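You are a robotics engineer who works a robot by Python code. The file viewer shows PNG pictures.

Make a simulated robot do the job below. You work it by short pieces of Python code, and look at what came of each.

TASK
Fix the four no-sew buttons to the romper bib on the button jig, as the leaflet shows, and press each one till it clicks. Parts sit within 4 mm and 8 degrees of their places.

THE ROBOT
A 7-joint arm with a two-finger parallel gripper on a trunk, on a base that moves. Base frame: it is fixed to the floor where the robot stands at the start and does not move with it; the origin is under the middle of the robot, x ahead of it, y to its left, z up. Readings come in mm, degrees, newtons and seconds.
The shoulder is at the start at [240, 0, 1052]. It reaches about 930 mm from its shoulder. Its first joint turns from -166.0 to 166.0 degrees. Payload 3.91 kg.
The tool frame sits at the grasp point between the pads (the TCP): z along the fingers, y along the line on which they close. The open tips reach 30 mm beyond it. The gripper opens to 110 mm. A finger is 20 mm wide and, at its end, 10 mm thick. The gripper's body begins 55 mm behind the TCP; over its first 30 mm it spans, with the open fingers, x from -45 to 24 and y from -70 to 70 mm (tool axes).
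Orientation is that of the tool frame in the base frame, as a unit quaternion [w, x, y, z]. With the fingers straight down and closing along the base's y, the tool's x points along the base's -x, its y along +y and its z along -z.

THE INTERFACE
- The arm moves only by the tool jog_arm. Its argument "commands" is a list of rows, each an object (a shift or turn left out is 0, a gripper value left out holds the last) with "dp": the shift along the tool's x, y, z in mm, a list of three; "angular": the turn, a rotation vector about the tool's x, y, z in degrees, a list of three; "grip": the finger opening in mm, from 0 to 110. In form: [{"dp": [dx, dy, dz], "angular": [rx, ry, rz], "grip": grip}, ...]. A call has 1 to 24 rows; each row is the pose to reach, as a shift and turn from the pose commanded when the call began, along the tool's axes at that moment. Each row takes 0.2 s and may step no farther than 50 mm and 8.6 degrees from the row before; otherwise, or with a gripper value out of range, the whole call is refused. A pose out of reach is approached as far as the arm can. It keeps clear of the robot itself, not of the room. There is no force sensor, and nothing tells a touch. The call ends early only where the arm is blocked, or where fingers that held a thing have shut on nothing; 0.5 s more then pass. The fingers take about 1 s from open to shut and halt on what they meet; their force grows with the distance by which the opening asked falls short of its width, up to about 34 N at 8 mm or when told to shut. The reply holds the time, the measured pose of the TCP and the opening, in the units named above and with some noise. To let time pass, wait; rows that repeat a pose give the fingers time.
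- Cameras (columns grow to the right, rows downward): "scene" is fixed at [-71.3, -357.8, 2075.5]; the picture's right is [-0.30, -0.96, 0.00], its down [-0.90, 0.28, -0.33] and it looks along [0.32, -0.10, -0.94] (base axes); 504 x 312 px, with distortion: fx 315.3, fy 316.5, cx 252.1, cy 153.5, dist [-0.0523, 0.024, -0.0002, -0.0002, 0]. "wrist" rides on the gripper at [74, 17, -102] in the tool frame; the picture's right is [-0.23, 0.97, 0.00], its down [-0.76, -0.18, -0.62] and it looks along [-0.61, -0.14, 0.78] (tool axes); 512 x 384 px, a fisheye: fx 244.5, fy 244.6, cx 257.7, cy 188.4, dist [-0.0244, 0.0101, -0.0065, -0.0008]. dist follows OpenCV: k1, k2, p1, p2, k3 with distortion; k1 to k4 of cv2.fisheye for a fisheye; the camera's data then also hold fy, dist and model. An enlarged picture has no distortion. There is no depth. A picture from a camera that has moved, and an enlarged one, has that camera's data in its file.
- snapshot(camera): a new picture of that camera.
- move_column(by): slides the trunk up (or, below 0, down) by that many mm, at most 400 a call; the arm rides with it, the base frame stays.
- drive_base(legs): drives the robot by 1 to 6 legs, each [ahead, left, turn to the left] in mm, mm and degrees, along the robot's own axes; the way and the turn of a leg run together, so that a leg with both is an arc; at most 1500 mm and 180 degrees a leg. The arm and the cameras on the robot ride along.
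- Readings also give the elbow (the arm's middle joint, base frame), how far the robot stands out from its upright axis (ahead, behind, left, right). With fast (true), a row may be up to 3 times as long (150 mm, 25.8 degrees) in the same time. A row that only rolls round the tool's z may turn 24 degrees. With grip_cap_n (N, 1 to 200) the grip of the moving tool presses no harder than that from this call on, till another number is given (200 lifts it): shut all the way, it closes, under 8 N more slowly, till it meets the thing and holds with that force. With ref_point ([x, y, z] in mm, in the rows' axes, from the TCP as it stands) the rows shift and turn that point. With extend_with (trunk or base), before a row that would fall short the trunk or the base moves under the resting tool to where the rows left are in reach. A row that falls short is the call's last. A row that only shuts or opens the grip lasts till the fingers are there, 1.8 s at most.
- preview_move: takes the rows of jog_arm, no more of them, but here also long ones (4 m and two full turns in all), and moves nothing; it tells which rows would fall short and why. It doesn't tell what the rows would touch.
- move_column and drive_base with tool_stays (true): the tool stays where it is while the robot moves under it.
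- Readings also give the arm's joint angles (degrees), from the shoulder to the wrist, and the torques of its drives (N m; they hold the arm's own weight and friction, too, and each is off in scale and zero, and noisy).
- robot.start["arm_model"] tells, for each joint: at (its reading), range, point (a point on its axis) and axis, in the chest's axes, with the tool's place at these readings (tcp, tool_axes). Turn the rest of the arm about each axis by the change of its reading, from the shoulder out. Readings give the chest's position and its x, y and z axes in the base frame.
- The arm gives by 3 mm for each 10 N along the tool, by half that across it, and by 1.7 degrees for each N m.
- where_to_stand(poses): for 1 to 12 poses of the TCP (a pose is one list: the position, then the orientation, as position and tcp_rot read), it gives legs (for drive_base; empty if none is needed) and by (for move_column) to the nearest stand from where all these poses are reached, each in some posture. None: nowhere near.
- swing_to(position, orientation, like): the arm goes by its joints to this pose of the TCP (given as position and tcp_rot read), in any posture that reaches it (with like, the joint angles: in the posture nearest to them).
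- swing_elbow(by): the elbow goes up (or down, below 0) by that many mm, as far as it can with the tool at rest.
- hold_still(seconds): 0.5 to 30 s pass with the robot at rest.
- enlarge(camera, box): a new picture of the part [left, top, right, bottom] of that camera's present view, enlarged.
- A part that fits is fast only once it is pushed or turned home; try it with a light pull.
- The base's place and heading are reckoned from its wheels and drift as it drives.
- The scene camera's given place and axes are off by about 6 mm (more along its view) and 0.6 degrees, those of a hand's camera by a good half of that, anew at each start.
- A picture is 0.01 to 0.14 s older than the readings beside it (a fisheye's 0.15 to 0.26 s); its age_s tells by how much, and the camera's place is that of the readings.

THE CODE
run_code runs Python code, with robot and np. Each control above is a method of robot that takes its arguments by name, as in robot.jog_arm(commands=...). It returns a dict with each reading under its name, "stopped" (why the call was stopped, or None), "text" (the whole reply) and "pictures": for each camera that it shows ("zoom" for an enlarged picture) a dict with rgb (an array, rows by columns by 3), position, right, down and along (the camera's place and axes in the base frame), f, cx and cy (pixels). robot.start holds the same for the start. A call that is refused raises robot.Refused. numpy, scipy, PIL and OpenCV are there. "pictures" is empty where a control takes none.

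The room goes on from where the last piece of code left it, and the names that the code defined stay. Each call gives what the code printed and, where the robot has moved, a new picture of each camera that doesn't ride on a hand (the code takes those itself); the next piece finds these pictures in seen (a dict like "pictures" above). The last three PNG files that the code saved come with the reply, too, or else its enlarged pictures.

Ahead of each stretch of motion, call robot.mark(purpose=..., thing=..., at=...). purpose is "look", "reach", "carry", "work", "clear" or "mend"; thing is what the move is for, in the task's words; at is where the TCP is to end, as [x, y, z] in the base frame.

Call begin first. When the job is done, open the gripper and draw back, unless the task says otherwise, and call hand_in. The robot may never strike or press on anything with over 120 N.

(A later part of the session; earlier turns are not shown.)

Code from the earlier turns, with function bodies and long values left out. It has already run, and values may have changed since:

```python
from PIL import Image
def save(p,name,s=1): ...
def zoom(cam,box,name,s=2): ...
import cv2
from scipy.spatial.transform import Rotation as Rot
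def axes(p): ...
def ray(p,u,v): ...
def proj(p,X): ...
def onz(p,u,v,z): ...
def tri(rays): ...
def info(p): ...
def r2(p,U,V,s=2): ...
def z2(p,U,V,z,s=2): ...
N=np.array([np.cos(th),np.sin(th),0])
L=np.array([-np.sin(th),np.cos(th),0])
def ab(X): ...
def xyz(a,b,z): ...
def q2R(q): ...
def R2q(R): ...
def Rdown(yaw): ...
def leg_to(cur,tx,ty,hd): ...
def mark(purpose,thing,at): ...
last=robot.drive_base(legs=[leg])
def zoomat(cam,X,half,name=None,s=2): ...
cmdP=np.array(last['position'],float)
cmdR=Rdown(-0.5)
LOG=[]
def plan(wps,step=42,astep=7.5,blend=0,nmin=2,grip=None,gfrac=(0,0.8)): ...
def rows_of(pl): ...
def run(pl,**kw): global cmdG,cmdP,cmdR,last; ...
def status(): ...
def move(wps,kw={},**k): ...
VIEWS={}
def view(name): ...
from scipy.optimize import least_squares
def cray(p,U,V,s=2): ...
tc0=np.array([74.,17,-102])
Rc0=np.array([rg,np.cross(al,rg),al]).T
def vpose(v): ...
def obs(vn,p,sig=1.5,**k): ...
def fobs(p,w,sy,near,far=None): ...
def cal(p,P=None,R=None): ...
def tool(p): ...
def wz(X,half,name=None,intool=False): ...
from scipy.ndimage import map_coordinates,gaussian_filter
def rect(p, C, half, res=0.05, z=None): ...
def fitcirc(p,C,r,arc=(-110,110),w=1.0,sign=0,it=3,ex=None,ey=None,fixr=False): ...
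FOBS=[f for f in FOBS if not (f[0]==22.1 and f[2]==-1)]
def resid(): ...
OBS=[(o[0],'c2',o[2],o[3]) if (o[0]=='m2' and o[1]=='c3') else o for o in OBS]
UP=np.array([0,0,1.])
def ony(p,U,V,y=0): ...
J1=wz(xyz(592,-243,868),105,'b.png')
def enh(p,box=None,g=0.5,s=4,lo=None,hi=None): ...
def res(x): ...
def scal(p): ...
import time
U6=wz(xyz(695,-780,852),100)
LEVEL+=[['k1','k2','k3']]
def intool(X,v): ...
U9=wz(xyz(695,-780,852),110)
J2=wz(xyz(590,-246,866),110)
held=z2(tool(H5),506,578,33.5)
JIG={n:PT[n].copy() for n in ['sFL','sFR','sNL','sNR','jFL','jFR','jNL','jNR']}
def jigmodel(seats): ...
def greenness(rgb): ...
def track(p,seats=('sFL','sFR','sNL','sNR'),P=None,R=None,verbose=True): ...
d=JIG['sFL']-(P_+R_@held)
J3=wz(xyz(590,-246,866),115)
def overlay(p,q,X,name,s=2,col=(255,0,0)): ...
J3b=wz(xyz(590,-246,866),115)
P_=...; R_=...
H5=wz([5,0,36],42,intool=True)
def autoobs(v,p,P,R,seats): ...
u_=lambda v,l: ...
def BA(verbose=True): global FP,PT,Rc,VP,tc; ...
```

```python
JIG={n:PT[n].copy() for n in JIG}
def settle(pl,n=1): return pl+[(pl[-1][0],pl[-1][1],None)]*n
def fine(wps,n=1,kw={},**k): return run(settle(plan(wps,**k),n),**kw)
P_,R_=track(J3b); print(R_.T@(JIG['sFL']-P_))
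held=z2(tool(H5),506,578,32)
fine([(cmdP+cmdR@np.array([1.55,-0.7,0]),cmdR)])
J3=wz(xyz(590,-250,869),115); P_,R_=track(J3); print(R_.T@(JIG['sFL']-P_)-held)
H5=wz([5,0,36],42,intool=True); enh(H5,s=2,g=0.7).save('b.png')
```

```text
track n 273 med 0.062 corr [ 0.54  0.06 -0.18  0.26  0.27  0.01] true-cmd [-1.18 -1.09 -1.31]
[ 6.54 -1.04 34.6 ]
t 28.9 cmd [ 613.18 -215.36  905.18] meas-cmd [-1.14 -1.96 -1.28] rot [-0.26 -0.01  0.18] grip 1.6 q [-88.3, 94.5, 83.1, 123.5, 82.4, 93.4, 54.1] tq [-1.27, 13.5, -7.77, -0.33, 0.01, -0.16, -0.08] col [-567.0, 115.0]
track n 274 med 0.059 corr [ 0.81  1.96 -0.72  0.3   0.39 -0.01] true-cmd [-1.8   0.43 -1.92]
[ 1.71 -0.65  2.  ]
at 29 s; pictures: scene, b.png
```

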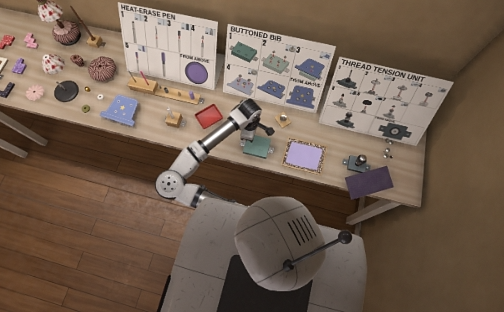

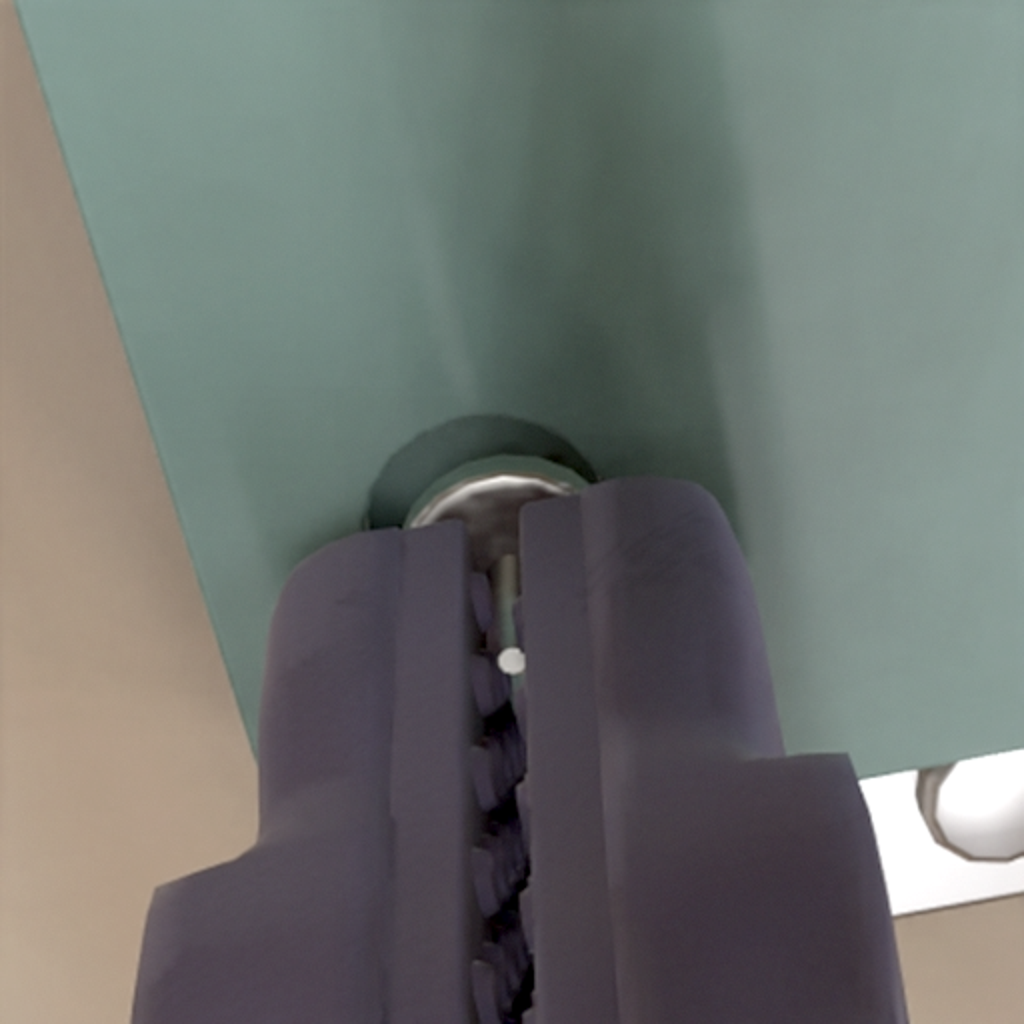

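```python
fine([(cmdP+cmdR@np.array([1.5,-0.6,-0.3]),cmdR)])
J3=wz(xyz(590,-250,869),115); P_,R_=track(J3); print(R_.T@(JIG['sFL']-P_)-held)
H5=wz([5,0,36],42,intool=True); enh(H5,s=2,g=0.7).save('b.png')
```

```text
t 29.5 cmd [ 613.78 -216.86  905.48] meas-cmd [-0.38 -1.16  0.62] rot [-0.26 -0.01  0.18] grip 1.6 q [-88.2, 94.5, 83.0, 123.5, 82.2, 93.5, 53.9] tq [-1.25, 14.16, -7.68, -0.53, -0.03, -0.07, -0.03] col [-567.0, 115.0]
track n 270 med 0.065 corr [ 0.5   1.38 -2.36  0.34  0.37  0.03] true-cmd [-1.09  0.83 -1.97]
[0.64 0.66 2.26]
at 30 s; pictures: scene, b.png
```

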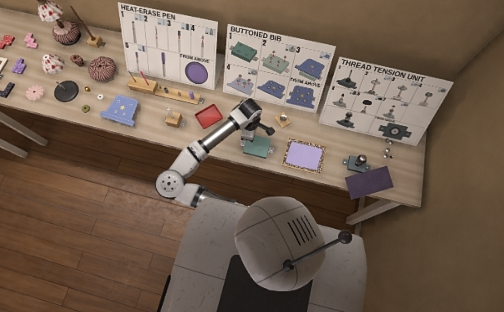

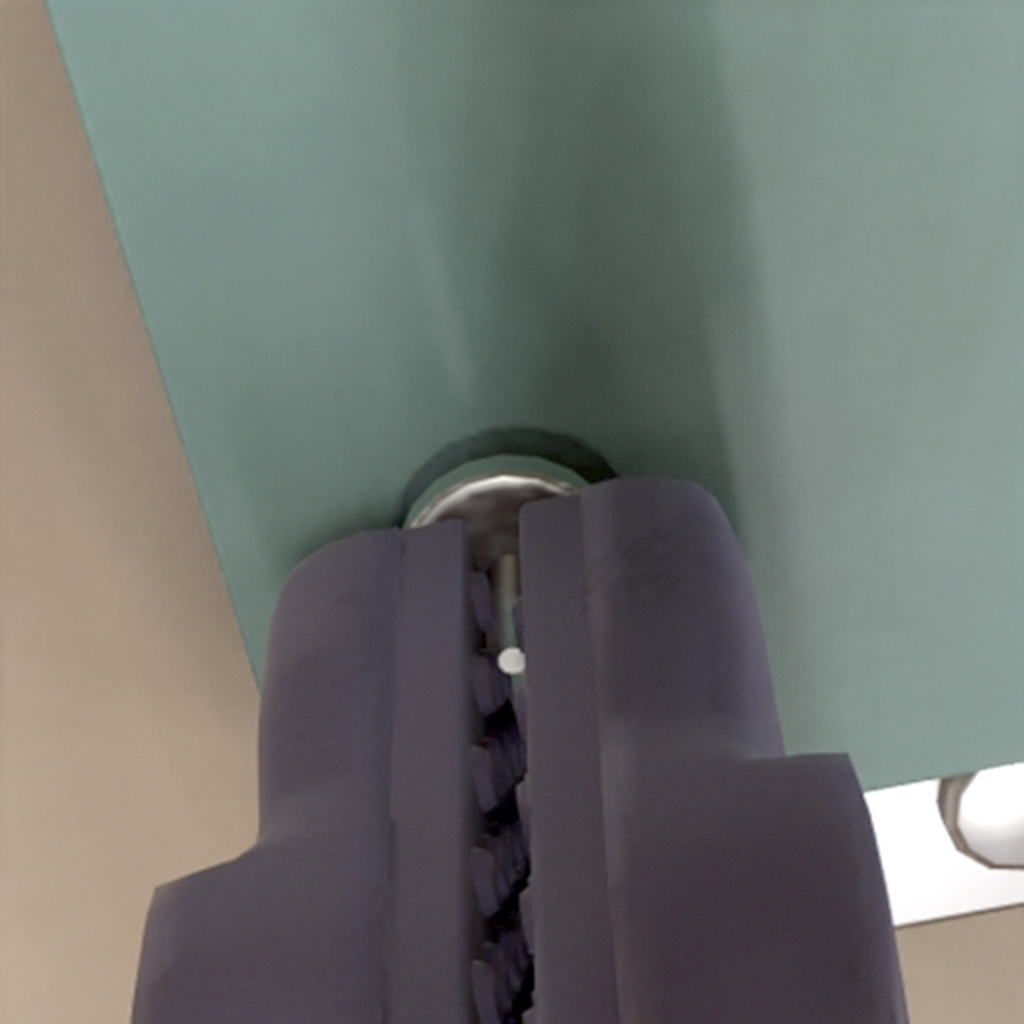

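```python
fine([(cmdP+cmdR@np.array([0.4,0.5,2.6]),cmdR)])
J3=wz(xyz(590,-250,869),115); P_,R_=track(J3); print(R_.T@(JIG['sFL']-P_)-held)
H5=wz([5,0,36],42,intool=True); enh(H5,s=2,g=0.7).save('b.png')
for c,R,rd in LOG: print(rd['clock'],rd['robot x, y, heading'],rd['chest position'],ab(np.array(rd['position'])-c))
```

```text
t 30.3 cmd [ 613.28 -217.26  902.88] meas-cmd [-0.96 -0.13 -0.58] rot [-0.16  0.04  0.03] grip 1.6 q [-88.3, 94.4, 83.3, 123.7, 82.5, 93.3, 53.8] tq [-1.14, 12.86, -8.05, 0.26, -0.05, -0.23, -0.1] col [-567.0, 115.0]
track n 263 med 0.076 corr [ 2.07 -0.43  0.09  0.14  0.01 -0.1 ] true-cmd [-0.72  0.58 -0.56]
[-0.01  0.78  1.07]
6.3 [-190.3, -340.0, -31.8] [-70.9, -413.6, 1050.8] [ 0.36 -0.71 -1.3 ]
7.6 [-190.3, -340.0, -31.8] [-70.9, -413.6, 1050.8] [ 0.97 -0.24  0.2 ]
8.9 [-190.3, -340.0, -31.8] [-70.9, -413.6, 1050.8] [ 0.5  -0.78 -0.5 ]
10.0 [-190.3, -340.0, -31.8] [-70.9, -413.7, 1050.7] [ 0.46 -0.92 -0.6 ]
14.1 [-190.3, -340.0, -31.8] [-70.9, -413.6, 1050.5] [ 0.2  2.  -0.2]
18.1 [-190.3, -340.0, -31.8] [-70.8, -413.6, 1050.3] [ 0.68  0.41 -1.6 ]
19.4 [-190.3, -340.0, -31.8] [-70.9, -413.6, 1050.3] [ 1.05  0.28 -1.4 ]
21.4 [-190.3, -340.0, -31.8] [-70.8, -413.6, 1050.3] [0.31 0.03 0.1 ]
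22.2 [-190.3, -340.0, -31.8] [-70.9, -413.6, 1050.3] [-0.13 -0.01  0.1 ]
23.4 [-190.3, -340.0, -31.8] [-70.9, -413.6, 1050.3] [-1.49  0.11 -0.5 ]
27.1 [-190.3, -340.0, -31.8] [-70.9, -413.6, 1050.5] [-0.81 -0.68 -1.63]
28.1 [-190.3, -340.0, -31.8] [-70.8, -413.6, 1050.5] [-1.08 -1.1  -1.18]
28.9 [-190.3, -340.0, -31.8] [-70.8, -413.7, 1050.5] [-1.14 -1.96 -1.28]
29.5 [-190.3, -340.0, -31.8] [-70.9, -413.7, 1050.5] [-0.38 -1.16  0.62]
30.3 [-190.3, -340.0, -31.8] [-70.8, -413.6, 1050.5] [-0.96 -0.13 -0.58]
at 30 s; pictures: scene, b.png
```

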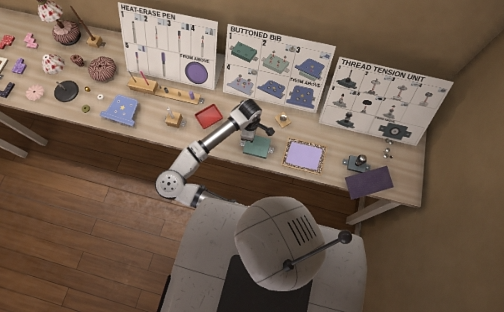

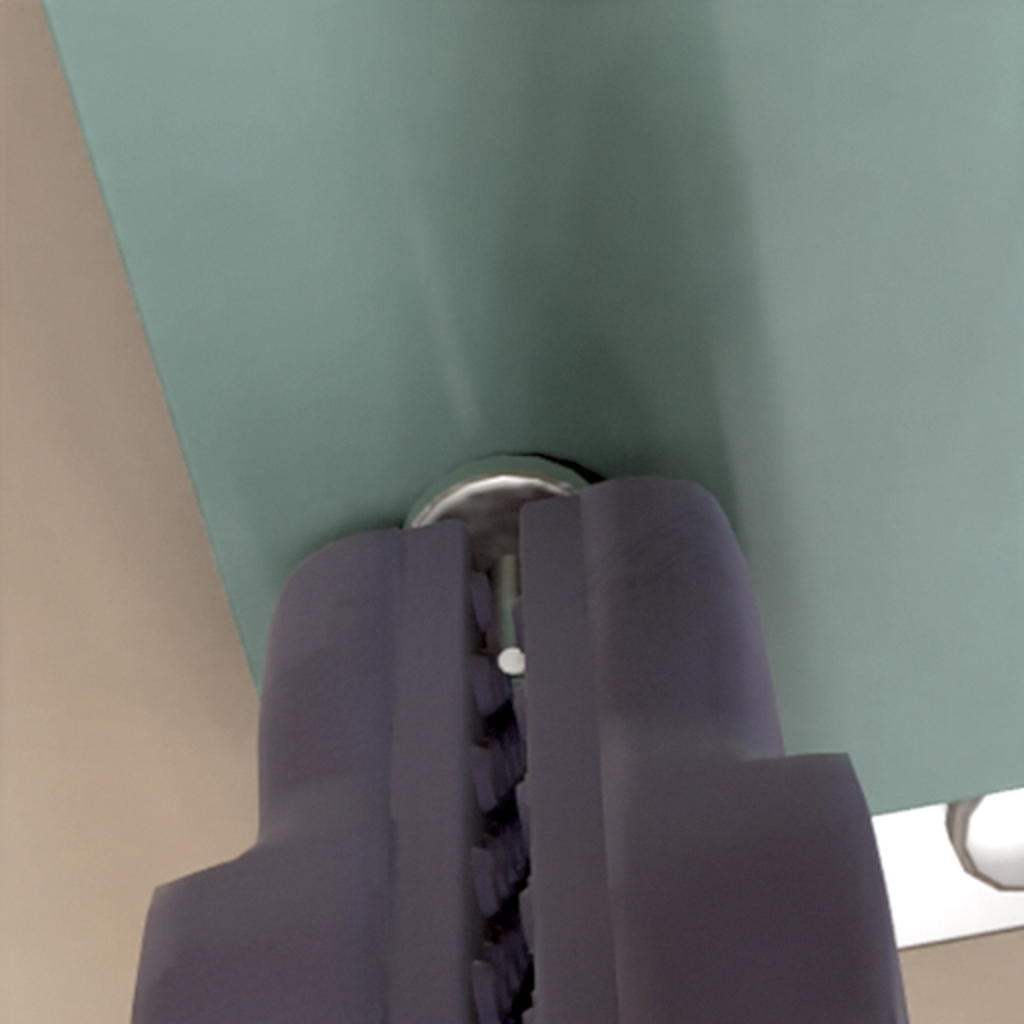

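```python
fine([(cmdP+cmdR@np.array([0.0,0.6,1.2]),cmdR)])
J3=wz(xyz(590,-250,869),115); P_,R_=track(J3); print(R_.T@(JIG['sFL']-P_)-held)
H5=wz([5,0,36],42,intool=True); enh(H5,s=2,g=0.7).save('b.png')
```

```text
t 31.0 cmd [ 612.68 -217.26  901.68] meas-cmd [-0.7  -0.34 -1.28] rot [-0.1  -0.06  0.03] grip 1.6 q [-88.2, 94.3, 83.6, 123.8, 82.8, 93.2, 53.7] tq [0.02, 12.76, -7.63, 0.66, -0.44, -0.54, -0.04] col [-567.0, 115.0]
track n 259 med 0.077 corr [ 0.46  0.43  0.25  0.14  0.02 -0.05] true-cmd [-1.02  0.51 -0.71]
[-0.05 -0.1  -0.29]
at 31 s; pictures: scene, b.png
```

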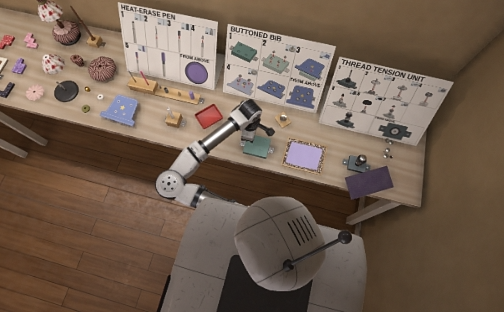

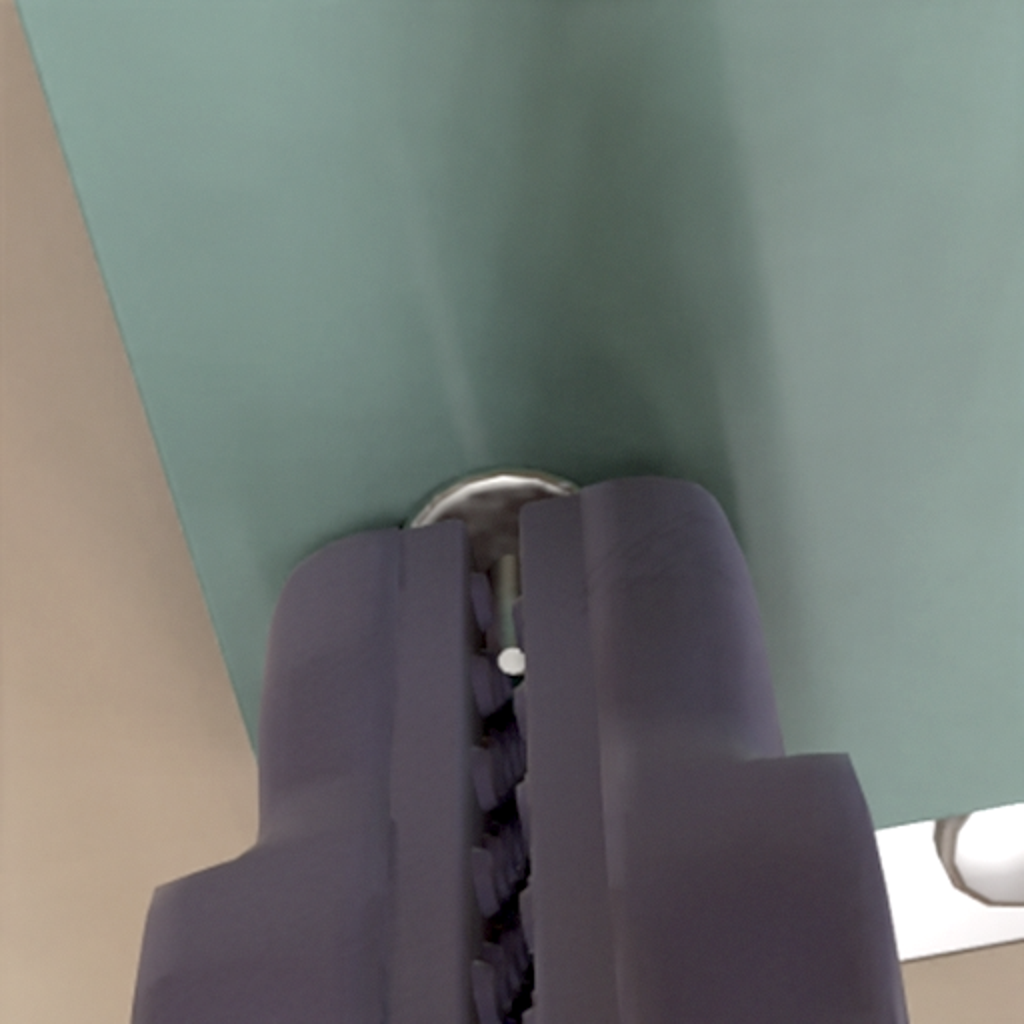

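```python
mark('clear','button pin in the far left seat',cmdP+35*UP)
run(settle([(cmdP,cmdR,12)]+plan([(cmdP+35*UP,cmdR)],step=20,grip=24,gfrac=(0.5,1))))
J3=wz(xyz(590,-250,869),100); P_,R_=track(J3,seats=('sFR','sNL','sNR'))
H5=wz(JIG['sFL'],42); enh(H5,s=2,g=0.7).save('b.png')
```

```text
t 32.8 cmd [ 612.68 -217.26  936.68] meas-cmd [-0.03 -0.86 -0.88] rot [-0.24 -0.27 -0.07] grip 24.6 q [-88.0, 96.8, 79.4, 122.6, 78.6, 95.4, 53.9] tq [-1.82, 14.14, -7.87, -0.39, -0.07, -0.01, -0.08] col [-567.0, 115.0]
track n 271 med 0.078 corr [ 0.19  0.13 -3.37  0.03 -0.11 -0.08] true-cmd [-0.63 -0.98 -4.2 ]
at 33 s; pictures: scene, b.png
```

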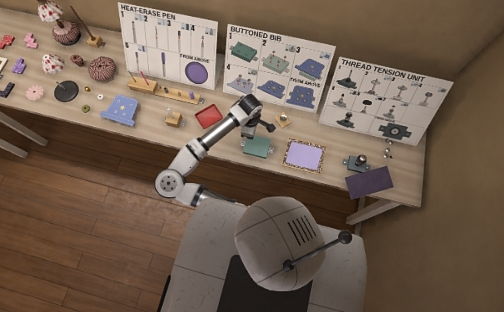

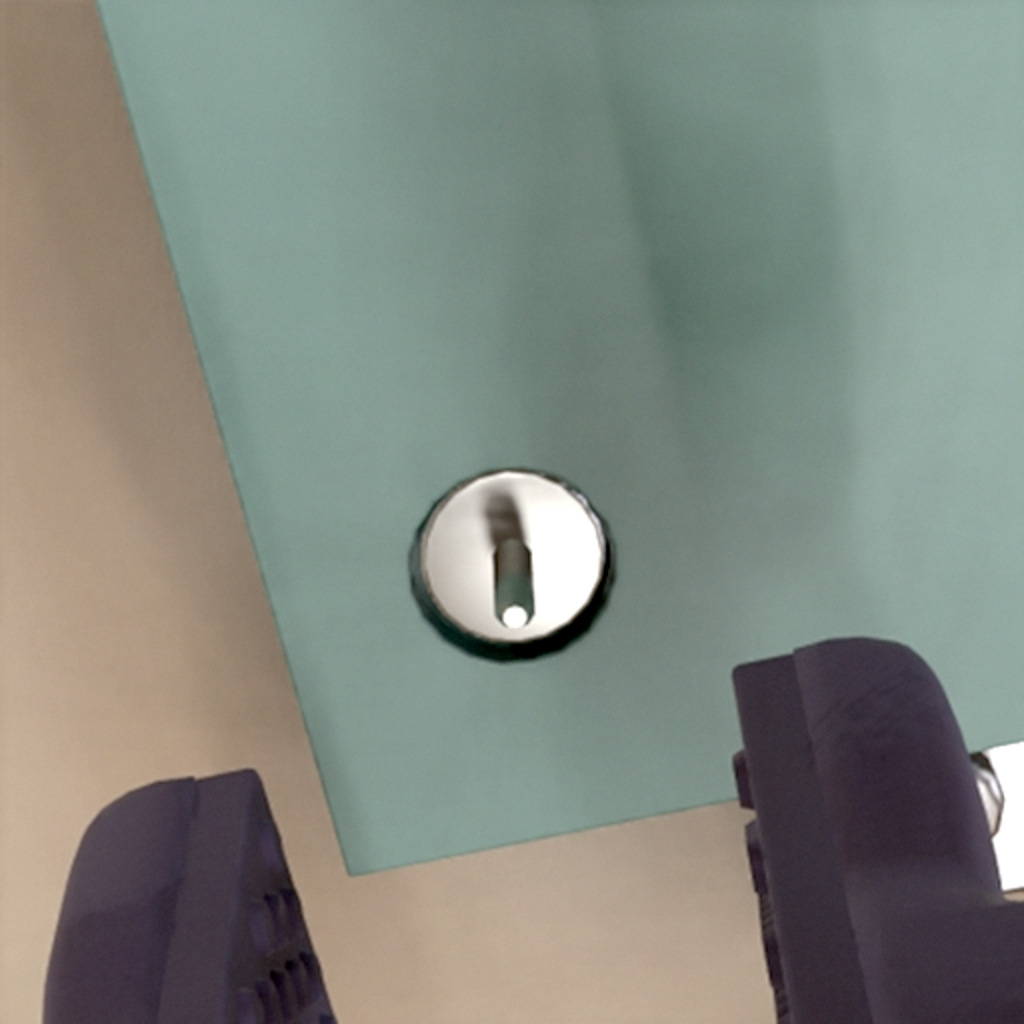

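```python
ZT=850.
q=cal(U6,*VP['u2'])
tipB=z2(q,555,405,851); e1=z2(q,628,387,856); e2=z2(q,596,486,856); hB=(e1+e2)/2
print(ab(tipB),ab(e1),ab(e2),ab(hB),np.linalg.norm(e1-e2)); d=ab(tipB-hB); print(np.degrees(np.arctan2(d[1],d[0]))); d=ab(e2-e1); print(np.degrees(np.arctan2(d[1],d[0]))-90)
def dirv(deg): return np.cos(np.radians(deg))*N+np.sin(np.radians(deg))*L
def fine(wps,n=3,kw={},**k): return run(settle(plan(wps,**k),n),**kw)
tgt=hB+16*dirv(-42); tgt[2]=905
pl=settle(plan([(xyz(630,-300,985),Rdown(80)),(xyz(675,-660,1010),Rdown(10)),(np.r_[tgt[:2],985],Rdown(-28)),(tgt,Rdown(-42))],blend=25,step=46,astep=8.3,grip=30),3)
print(len(pl),robot.preview_move(commands=rows_of(pl[:24]))['text'])
```

```text
[ 682.63 -807.38  851.  ] [ 672.91 -807.65  856.  ] [ 679.1  -797.24  856.  ] [ 676.01 -802.45  856.  ] 12.113901508202192
-36.67121061707666
-30.74758027894668
22 every row is in reach
at 33 s; pictures: scene
```

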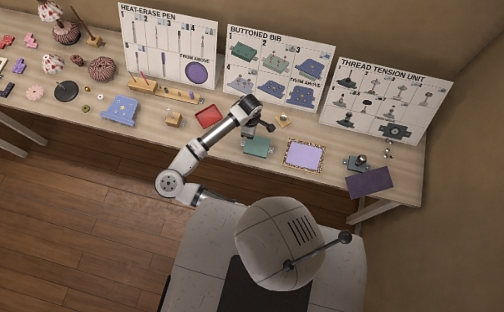

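```python
tgt=hB+18*dirv(-35); tgt[2]=900
mark('mend','button pin lying on its side',tgt-12*UP)
fine([(xyz(630,-300,985),Rdown(80)),(xyz(675,-660,1010),Rdown(10)),(np.r_[tgt[:2],985],Rdown(-22)),(tgt,Rdown(-35))],blend=25,step=46,astep=8.3,grip=6)
p=view('b1')
B1=wz(hB,42); enh(B1,s=2,g=0.7).save('a.png')
B2=wz(xyz(680,-795,855),110); enh(B2,s=2,g=0.7).save('b.png')
```

```text
t 37.3 cmd [ 690.75 -812.77  900.  ] meas-cmd [-0.67  0.17 -0.3 ] rot [ 0.06  0.1  -0.17] grip 6.9 q [5.4, 95.3, 88.8, 76.2, 85.1, 92.5, 132.7] tq [-1.43, 20.37, -8.83, 0.19, 0.03, -0.08, -0.08] col [-567.0, 115.0]
cam in cmd tool [  74.21   16.06 -102.  ] [[-0.2249, -0.7632, -0.6057], [0.9744, -0.1762, -0.1396], [-0.0002, -0.6216, 0.7833]]
at 37 s; pictures: scene, a.png, b.png
```

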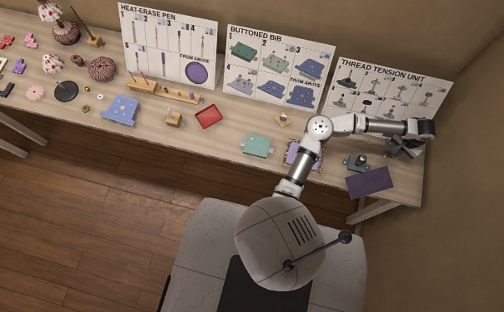

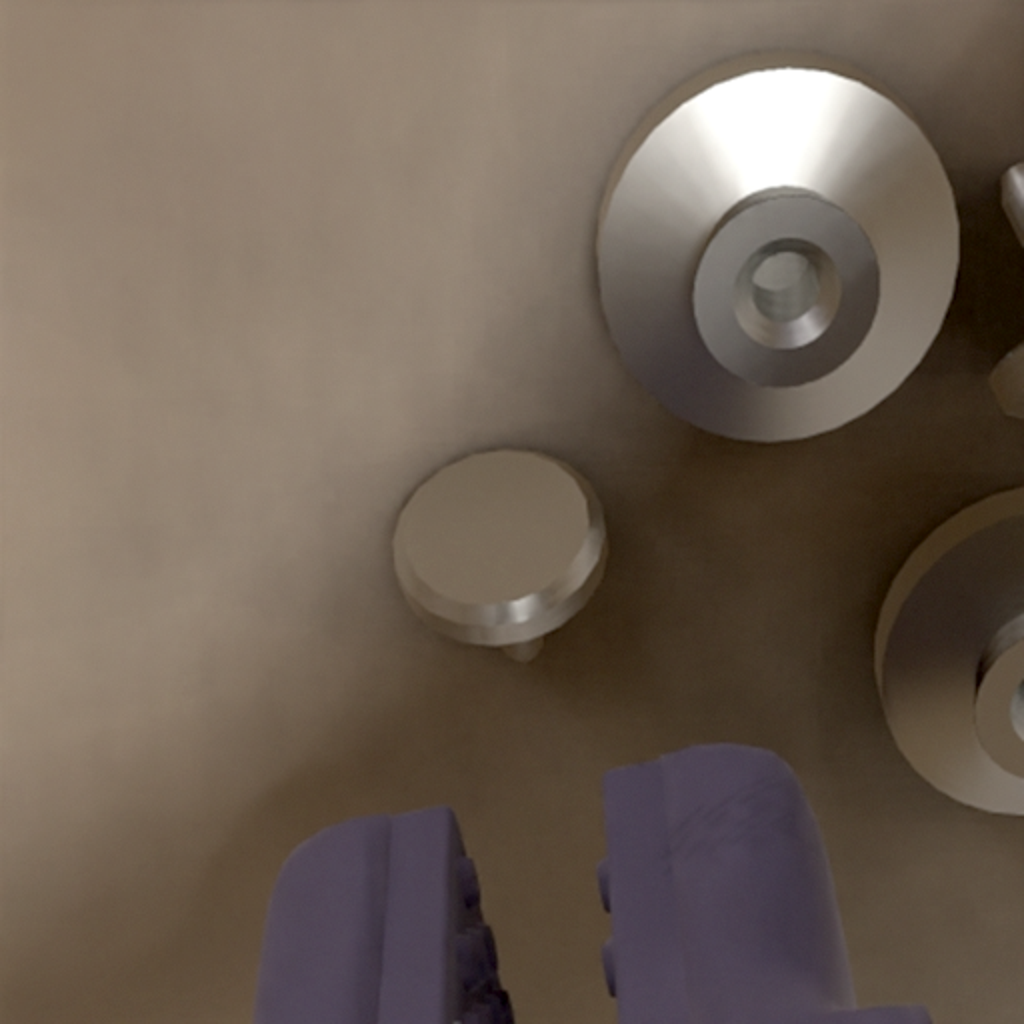

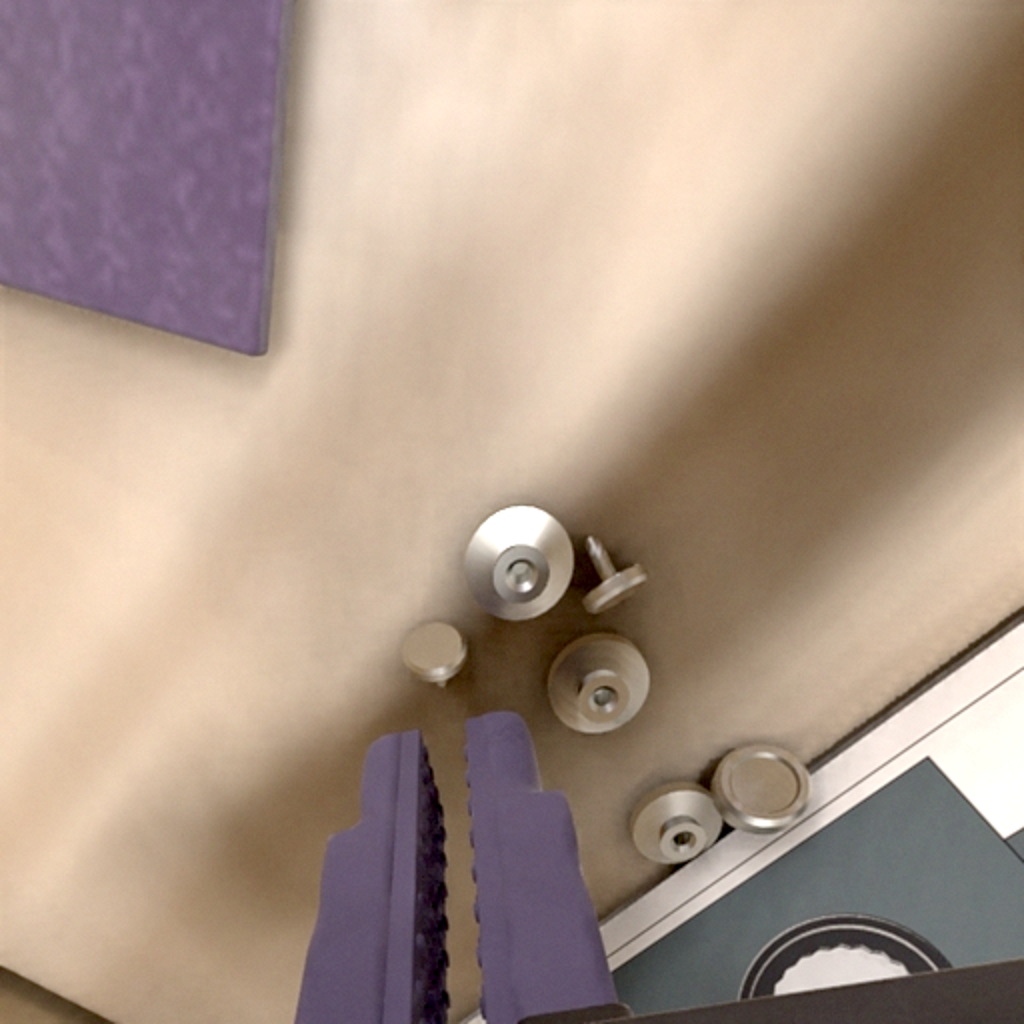

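```python
obs('b1',B1,k2=(787,293),pBt=(524,656))
obs('b1',B2,k1=(603,700),k3=(683,839),pAt=(591,538),m2FR=(257,355))
BA(False);resid()
for n in ['k1','k2','k3','pAt','pBt','pU','m2FR','sFL']: print(n,ab(PT[n]))
print(ab(VP['b1'][0]-cmdP), intool(PT['pBt'],'b1'),intool(PT['k2'],'b1'),intool(PT['pU'],'u3'))
hB,e=tri([r2(cal(B1,*VP['b1']),501,547),r2(cal(U6,*VP['u2']),612,436.5),r2(cal(U9,*VP['u3']),616,437)]); print(ab(hB),e,intool(hB,'b1'))
```

```text
cost 43.77038030132896 165 mount [  74.22   13.14 -100.15] [ 0.21 -0.09  0.2 ] sd [0.32 0.25 0.51 0.08 0.1  0.06] finger [-0.29  0.03 -0.02]
b1 k3 [-0.2  2.4]
k1 [ 704.81 -786.78  859.74]
k2 [ 676.63 -781.16  859.75]
k3 [ 742.56 -796.85  859.73]
pAt [ 683.59 -770.05  850.83]
pBt [ 682.56 -807.56  851.45]
pU [ 696.15 -753.21  850.8 ]
m2FR [ 626.48 -782.76  872.37]
sFL [ 611.93 -221.43  869.38]
[-0.59  0.05 -0.29] [ 9.11 -0.12 48.28] [29.11 18.13 40.01] [ 4.33  0.57 34.38]
[ 675.82 -802.57  855.14] [0.23710305401677859, 0.09346857260507807, 0.15176014250593214] [17.51  0.11 44.6 ]
at 37 s; pictures: none, as the robot has not moved
```

```python
P1=cmdP.copy();P1[2]=887.4; ex=cmdR[:,0]
pl=plan([(P1,cmdR)],step=10)+[(P1+ex*t,cmdR,None) for t in (0.5,3,5,7,9,11,13,15)]
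run(settle(pl,3))
p=view('b2'); B3=wz([10,0,33],42,intool=True); enh(B3,s=2,g=0.7).save('a.png')
```

```text
t 40.2 cmd [ 678.46 -804.17  887.4 ] meas-cmd [-0.53 -0.95 -0.2 ] rot [ 0.06  0.1  -0.17] grip 6.9 q [3.5, 94.5, 89.4, 80.7, 85.7, 91.4, 130.3] tq [-1.05, 18.88, -8.59, -0.13, 0.01, -0.07, -0.05] col [-567.0, 115.0]
cam in cmd tool [  74.14   17.39 -100.9 ] [[-0.2252, -0.7626, -0.6064], [0.9743, -0.177, -0.1392], [-0.0012, -0.6222, 0.7829]]
at 40 s; pictures: scene, a.png
```

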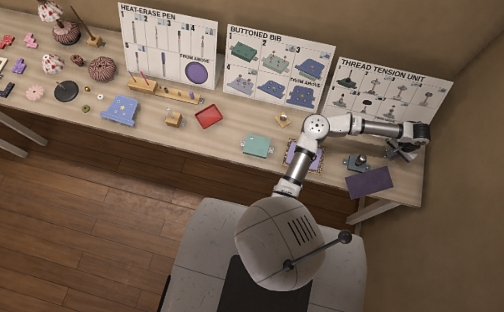

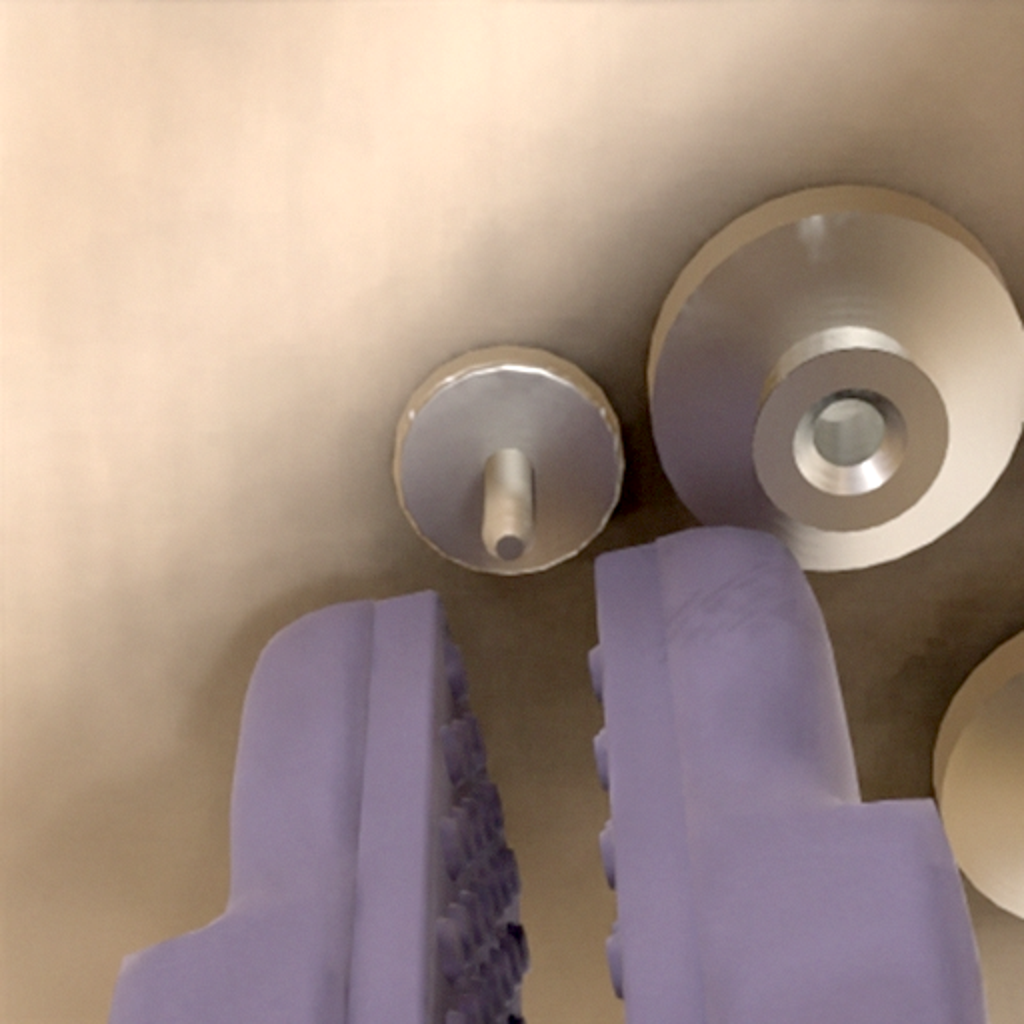

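```python
c=z2(tool(B3),509,472,35.0); print(c,z2(tool(B3),510,547,25.8),z2(tool(B3),850,441,27.7))
mark('reach','second button pin',cmdP+cmdR@np.array([c[0]-4.5,0,1.5]))
fine([(cmdP+cmdR@np.array([c[0]-4.5,c[1]+0.2,1.7]),cmdR)],step=5,n=2)
B4=wz([5,0,33],42,intool=True); enh(B4,s=2,g=0.7).save('a.png')
```

```text
[12.98  0.36 35.  ] [13.24  0.4  25.8 ] [14.07 17.78 27.7 ]
t 41.5 cmd [ 671.84 -798.84  885.7 ] meas-cmd [-1.66  0.72 -0.7 ] rot [ 0.16  0.03 -0.17] grip 6.9 q [2.3, 94.4, 89.4, 83.2, 85.7, 91.2, 128.9] tq [-1.1, 18.77, -8.08, 0.36, -0.01, -0.09, 0.01] col [-567.0, 115.0]
at 42 s; pictures: scene, a.png
```

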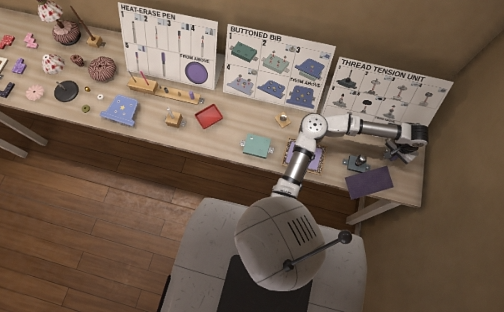

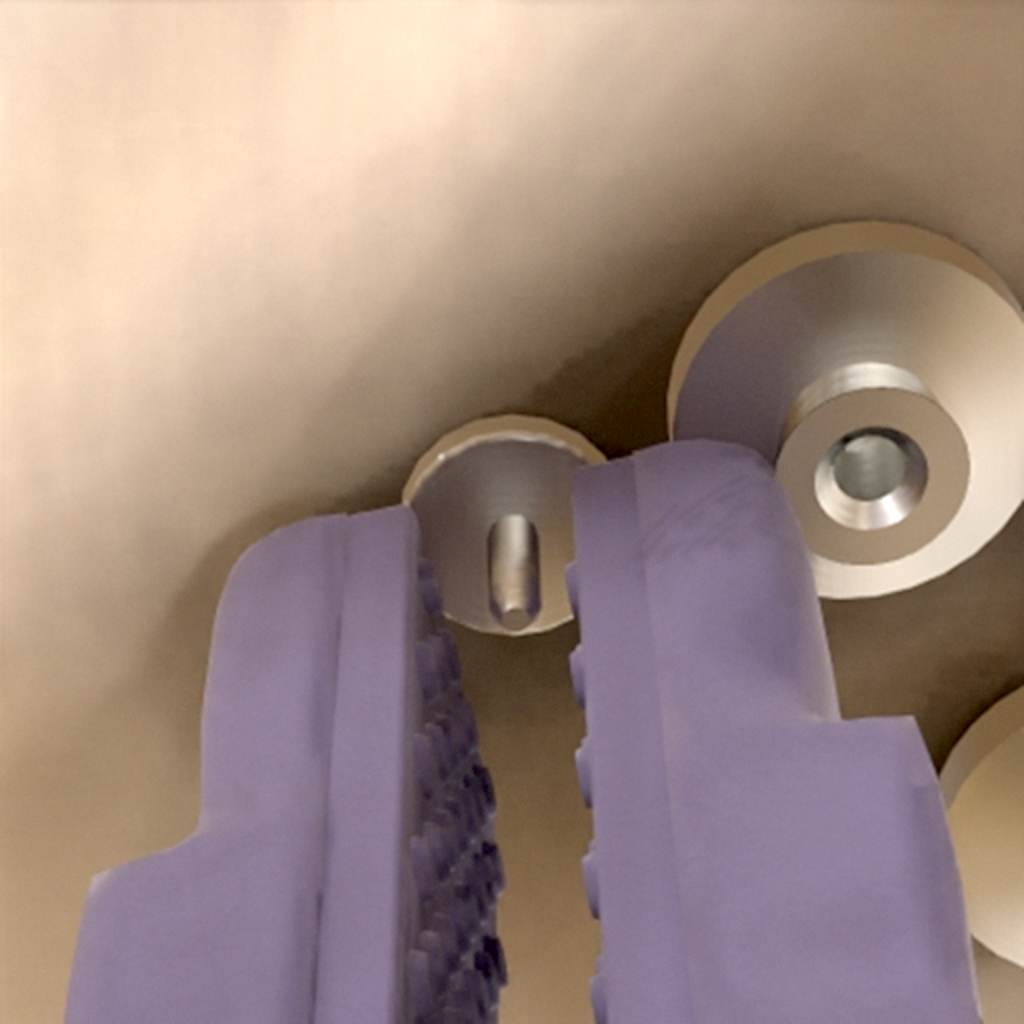

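```python
print(z2(tool(B4),513,535,33.0))
run(settle([(cmdP,cmdR,1.5)],1))
B5=wz([5,0,33],42,intool=True); enh(B5,s=2,g=0.7).save('a.png')
```

```text
[ 5.22  0.18 33.  ]
t 42.5 cmd [ 671.84 -798.84  885.7 ] meas-cmd [-1.66  0.72 -0.7 ] rot [ 0.06  0.1  -0.17] grip 1.3 q [2.3, 94.4, 89.4, 83.2, 85.6, 91.2, 128.9] tq [-1.26, 19.15, -8.62, -0.3, -0.01, -0.1, 0.0] col [-567.0, 115.0]
at 43 s; pictures: scene, a.png
```

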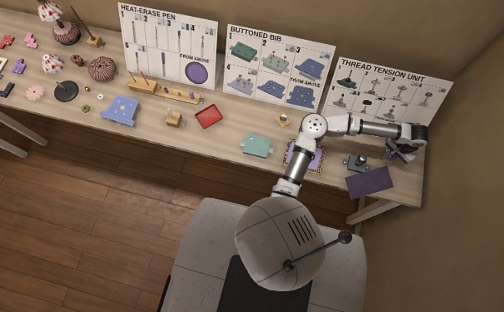

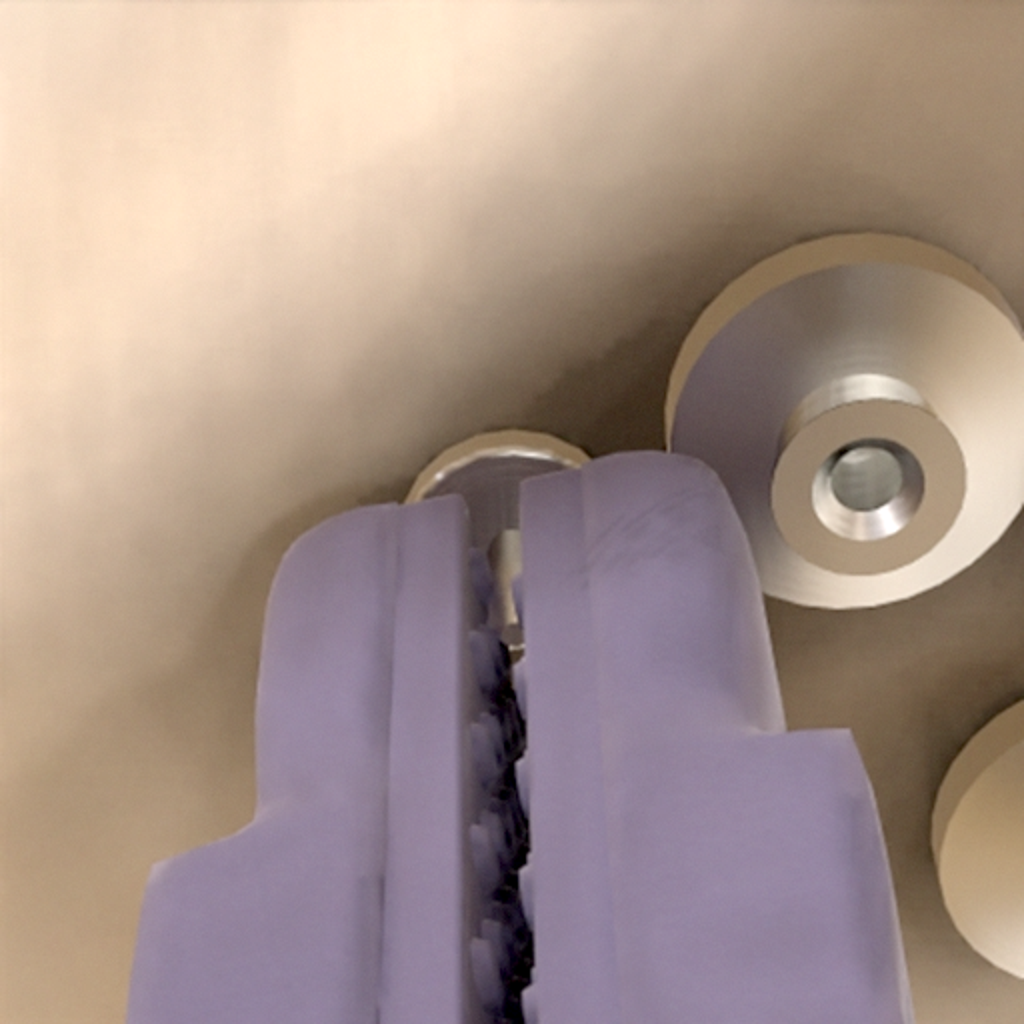

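```python
held=z2(tool(B5),509,551,32.6); print(held)
R1=Rdown(0); tgt=JIG['sFR']-R1@held+8*UP; a0=ab(cmdP)
mark('carry','second button pin to the far right seat',tgt-8*UP)
fine([(xyz(a0[0],a0[1],985),Rdown(-28)),(xyz(660,-665,1005),Rdown(-20)),(xyz(618,-310,965),R1),(tgt,R1)],blend=25,step=46)
J3=wz(xyz(585,-255,869),112); P_,R_=track(J3,seats=('sFR','sNL','sNR')); print(R_.T@(JIG['sFR']-P_)-held)
H5=wz([5,0,36],42,intool=True); enh(H5,s=2,g=0.7).save('b.png')
```

```text
[ 4.56 -0.19 32.6 ]
t 46.6 cmd [ 616.   -281.19  909.85] meas-cmd [ 0.61  0.44 -1.25] rot [ 0.11 -0.03 -0.15] grip 1.3 q [-81.3, 94.4, 81.8, 127.4, 81.5, 93.8, 132.8] tq [-1.28, 13.07, -7.85, -0.41, -0.07, -0.12, -0.13] col [-567.0, 115.0]
track n 242 med 0.081 corr [ 0.51 -0.39 -0.53  0.31  0.   -0.  ] true-cmd [-0.36  0.18 -1.64]
[-0.47 -0.31  6.37]
at 47 s; pictures: scene, b.png
```

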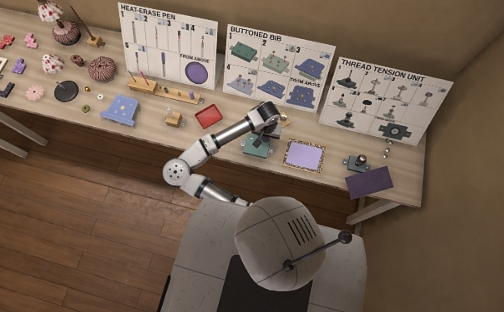

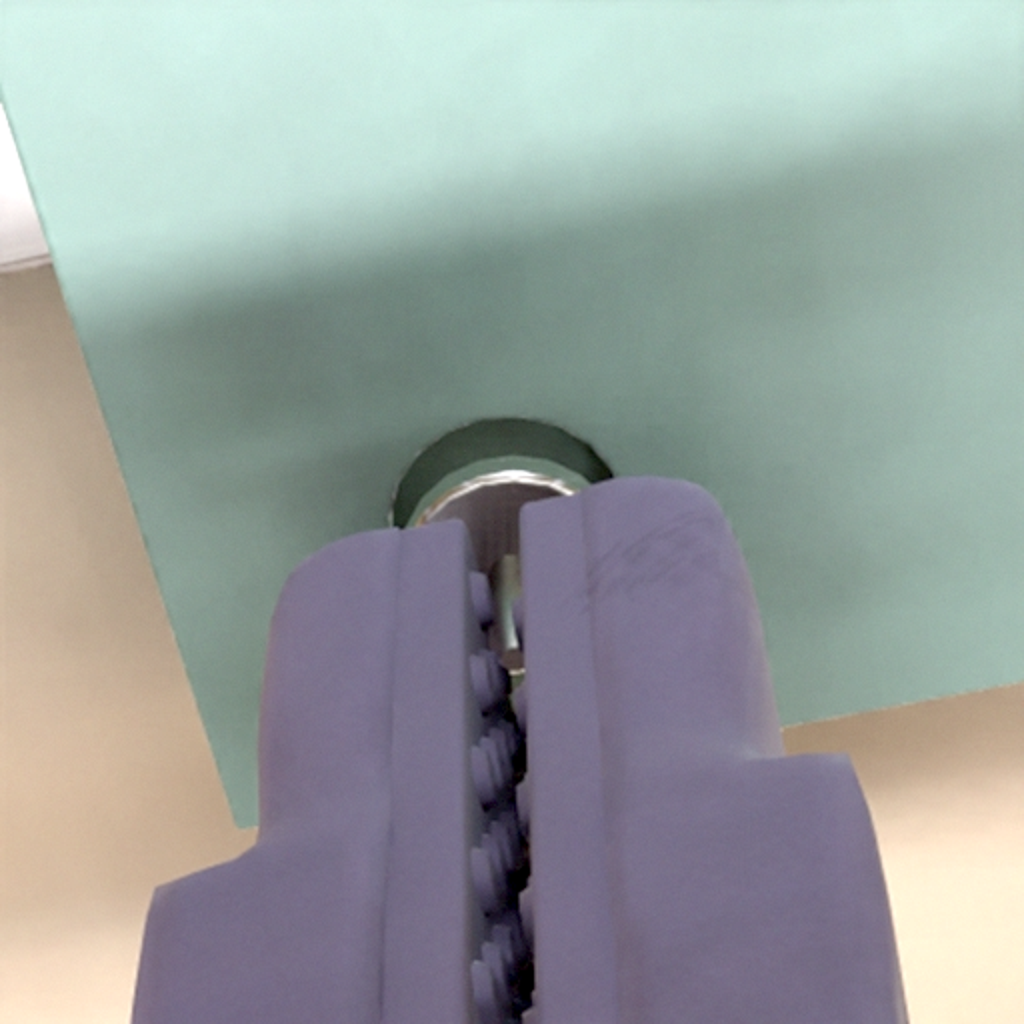

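```python
d=JIG['sFR']-(P_+R_@held); P1=cmdP+d
run(settle([(P1+h*UP,cmdR,None) for h in (5,3.5,2,0.8,0)],2))
J3=wz(xyz(585,-255,869),112); P_,R_=track(J3,seats=('sFR','sNL','sNR')); print(R_.T@(JIG['sFR']-P_)-held)
H5=wz([5,0,36],42,intool=True); enh(H5,s=2,g=0.7).save('b.png')
```

```text
t 48.1 cmd [ 616.45 -281.47  903.48] meas-cmd [-1.28 -0.38 -1.58] rot [ 0.11 -0.03 -0.15] grip 1.3 q [-81.2, 94.0, 82.7, 127.6, 82.3, 93.4, 132.6] tq [-0.66, 12.74, -7.68, 0.16, 0.05, -0.05, -0.18] col [-567.0, 115.0]
track n 225 med 0.077 corr [0.97 0.48 0.54 0.12 0.02 0.04] true-cmd [-0.82  0.51 -1.03]
[-0.43 -0.23  0.6 ]
at 48 s; pictures: scene, b.png
```

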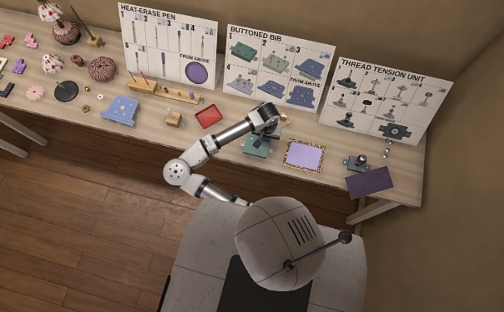

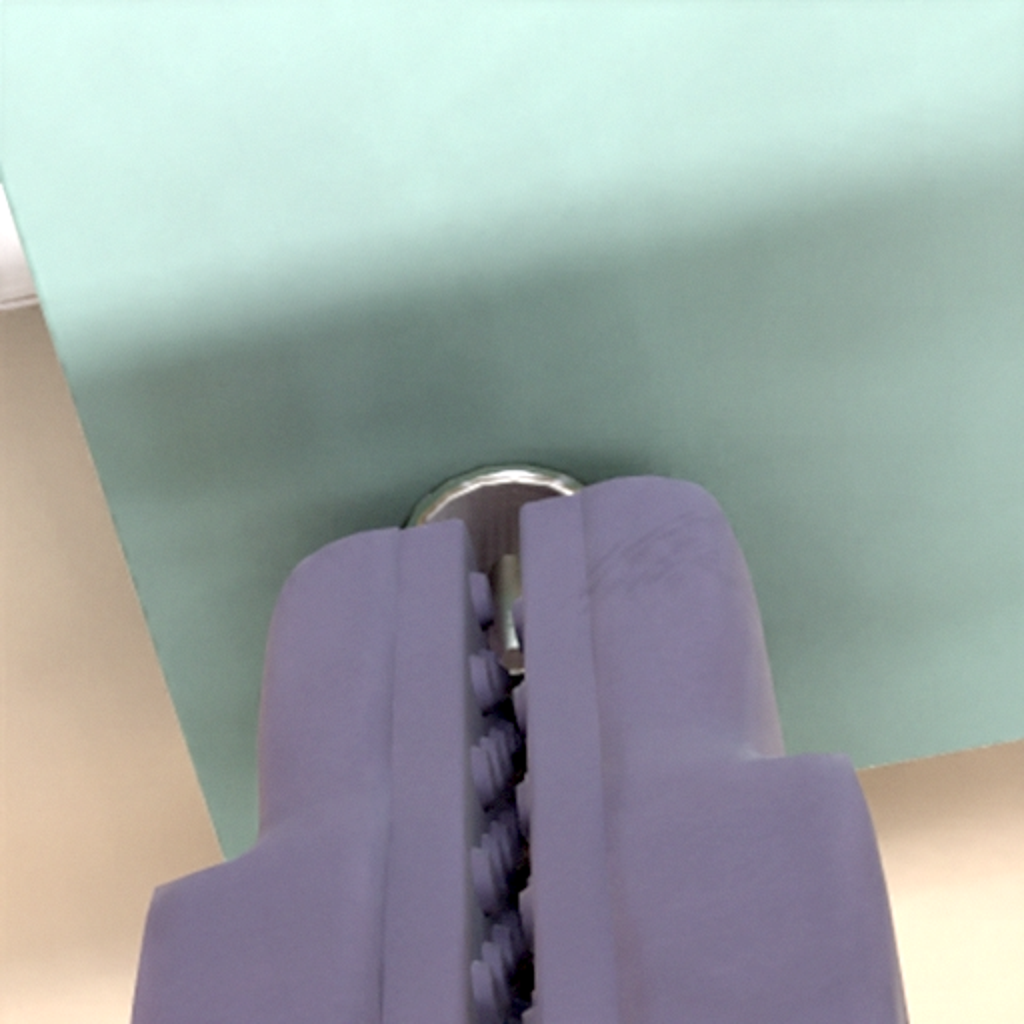

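```python
mark('clear','button pin in the far right seat',cmdP+30*UP)
run([(cmdP,cmdR,12)]+plan([(cmdP+30*UP,cmdR)],step=25))
H5=wz(JIG['sFR'],42); enh(H5,s=2,g=0.7).save('a.png')
def Rtool(yaw,rx=0,ry=0): return Rdown(yaw)@Rot.from_euler('x',rx,degrees=True).as_matrix()@Rot.from_euler('y',ry,degrees=True).as_matrix()
R1=Rtool(-60.6,-6); print('y axis',ab(R1[:,1]))
if R1[2,1]<0: R1=Rtool(-60.6,6)
G=xyz(568.7,-769.2,856)
mark('mend','mat that was pulled along, with a pin stuck in it',G-30*R1[:,2])
fine([(xyz(600,-350,990),Rdown(0)),(xyz(565,-690,1012),Rdown(-48)),(G-135*R1[:,2],R1),(G-65*R1[:,2],R1)],blend=25,step=46,grip=100)
p=view('t1'); save(p,'b.png',2)
T1=wz(xyz(585,-700,868),50); enh(T1,s=2,g=0.7).save('c.png')
```

```text
t 49.7 cmd [ 616.45 -281.47  933.48] meas-cmd [-1.26 -0.61 -0.28] rot [-0.03 -0.11 -0.15] grip 12.2 q [-81.0, 96.0, 78.7, 126.6, 78.3, 95.4, 132.8] tq [-0.94, 13.25, -7.76, -0.9, -0.1, -0.07, -0.04] col [-567.0, 115.0]
y axis [0.87 0.49 0.1 ]
t 53.4 cmd [ 562.78 -772.54  920.64] meas-cmd [-1.9  -0.45 -1.84] rot [ 0.16 -0.06 -0.23] grip 99.8 q [-0.3, 105.2, 91.0, 105.4, 79.8, 89.1, 135.4] tq [-1.33, 16.26, -8.42, -1.69, 0.04, -0.05, 0.04] col [-567.0, 115.0]
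cam in cmd tool [  74.81   15.77 -100.96] [[-0.2223, -0.7615, -0.6089], [0.975, -0.1703, -0.143], [0.0052, -0.6254, 0.7803]]
at 53 s; pictures: scene, a.png, b.png, c.png
```

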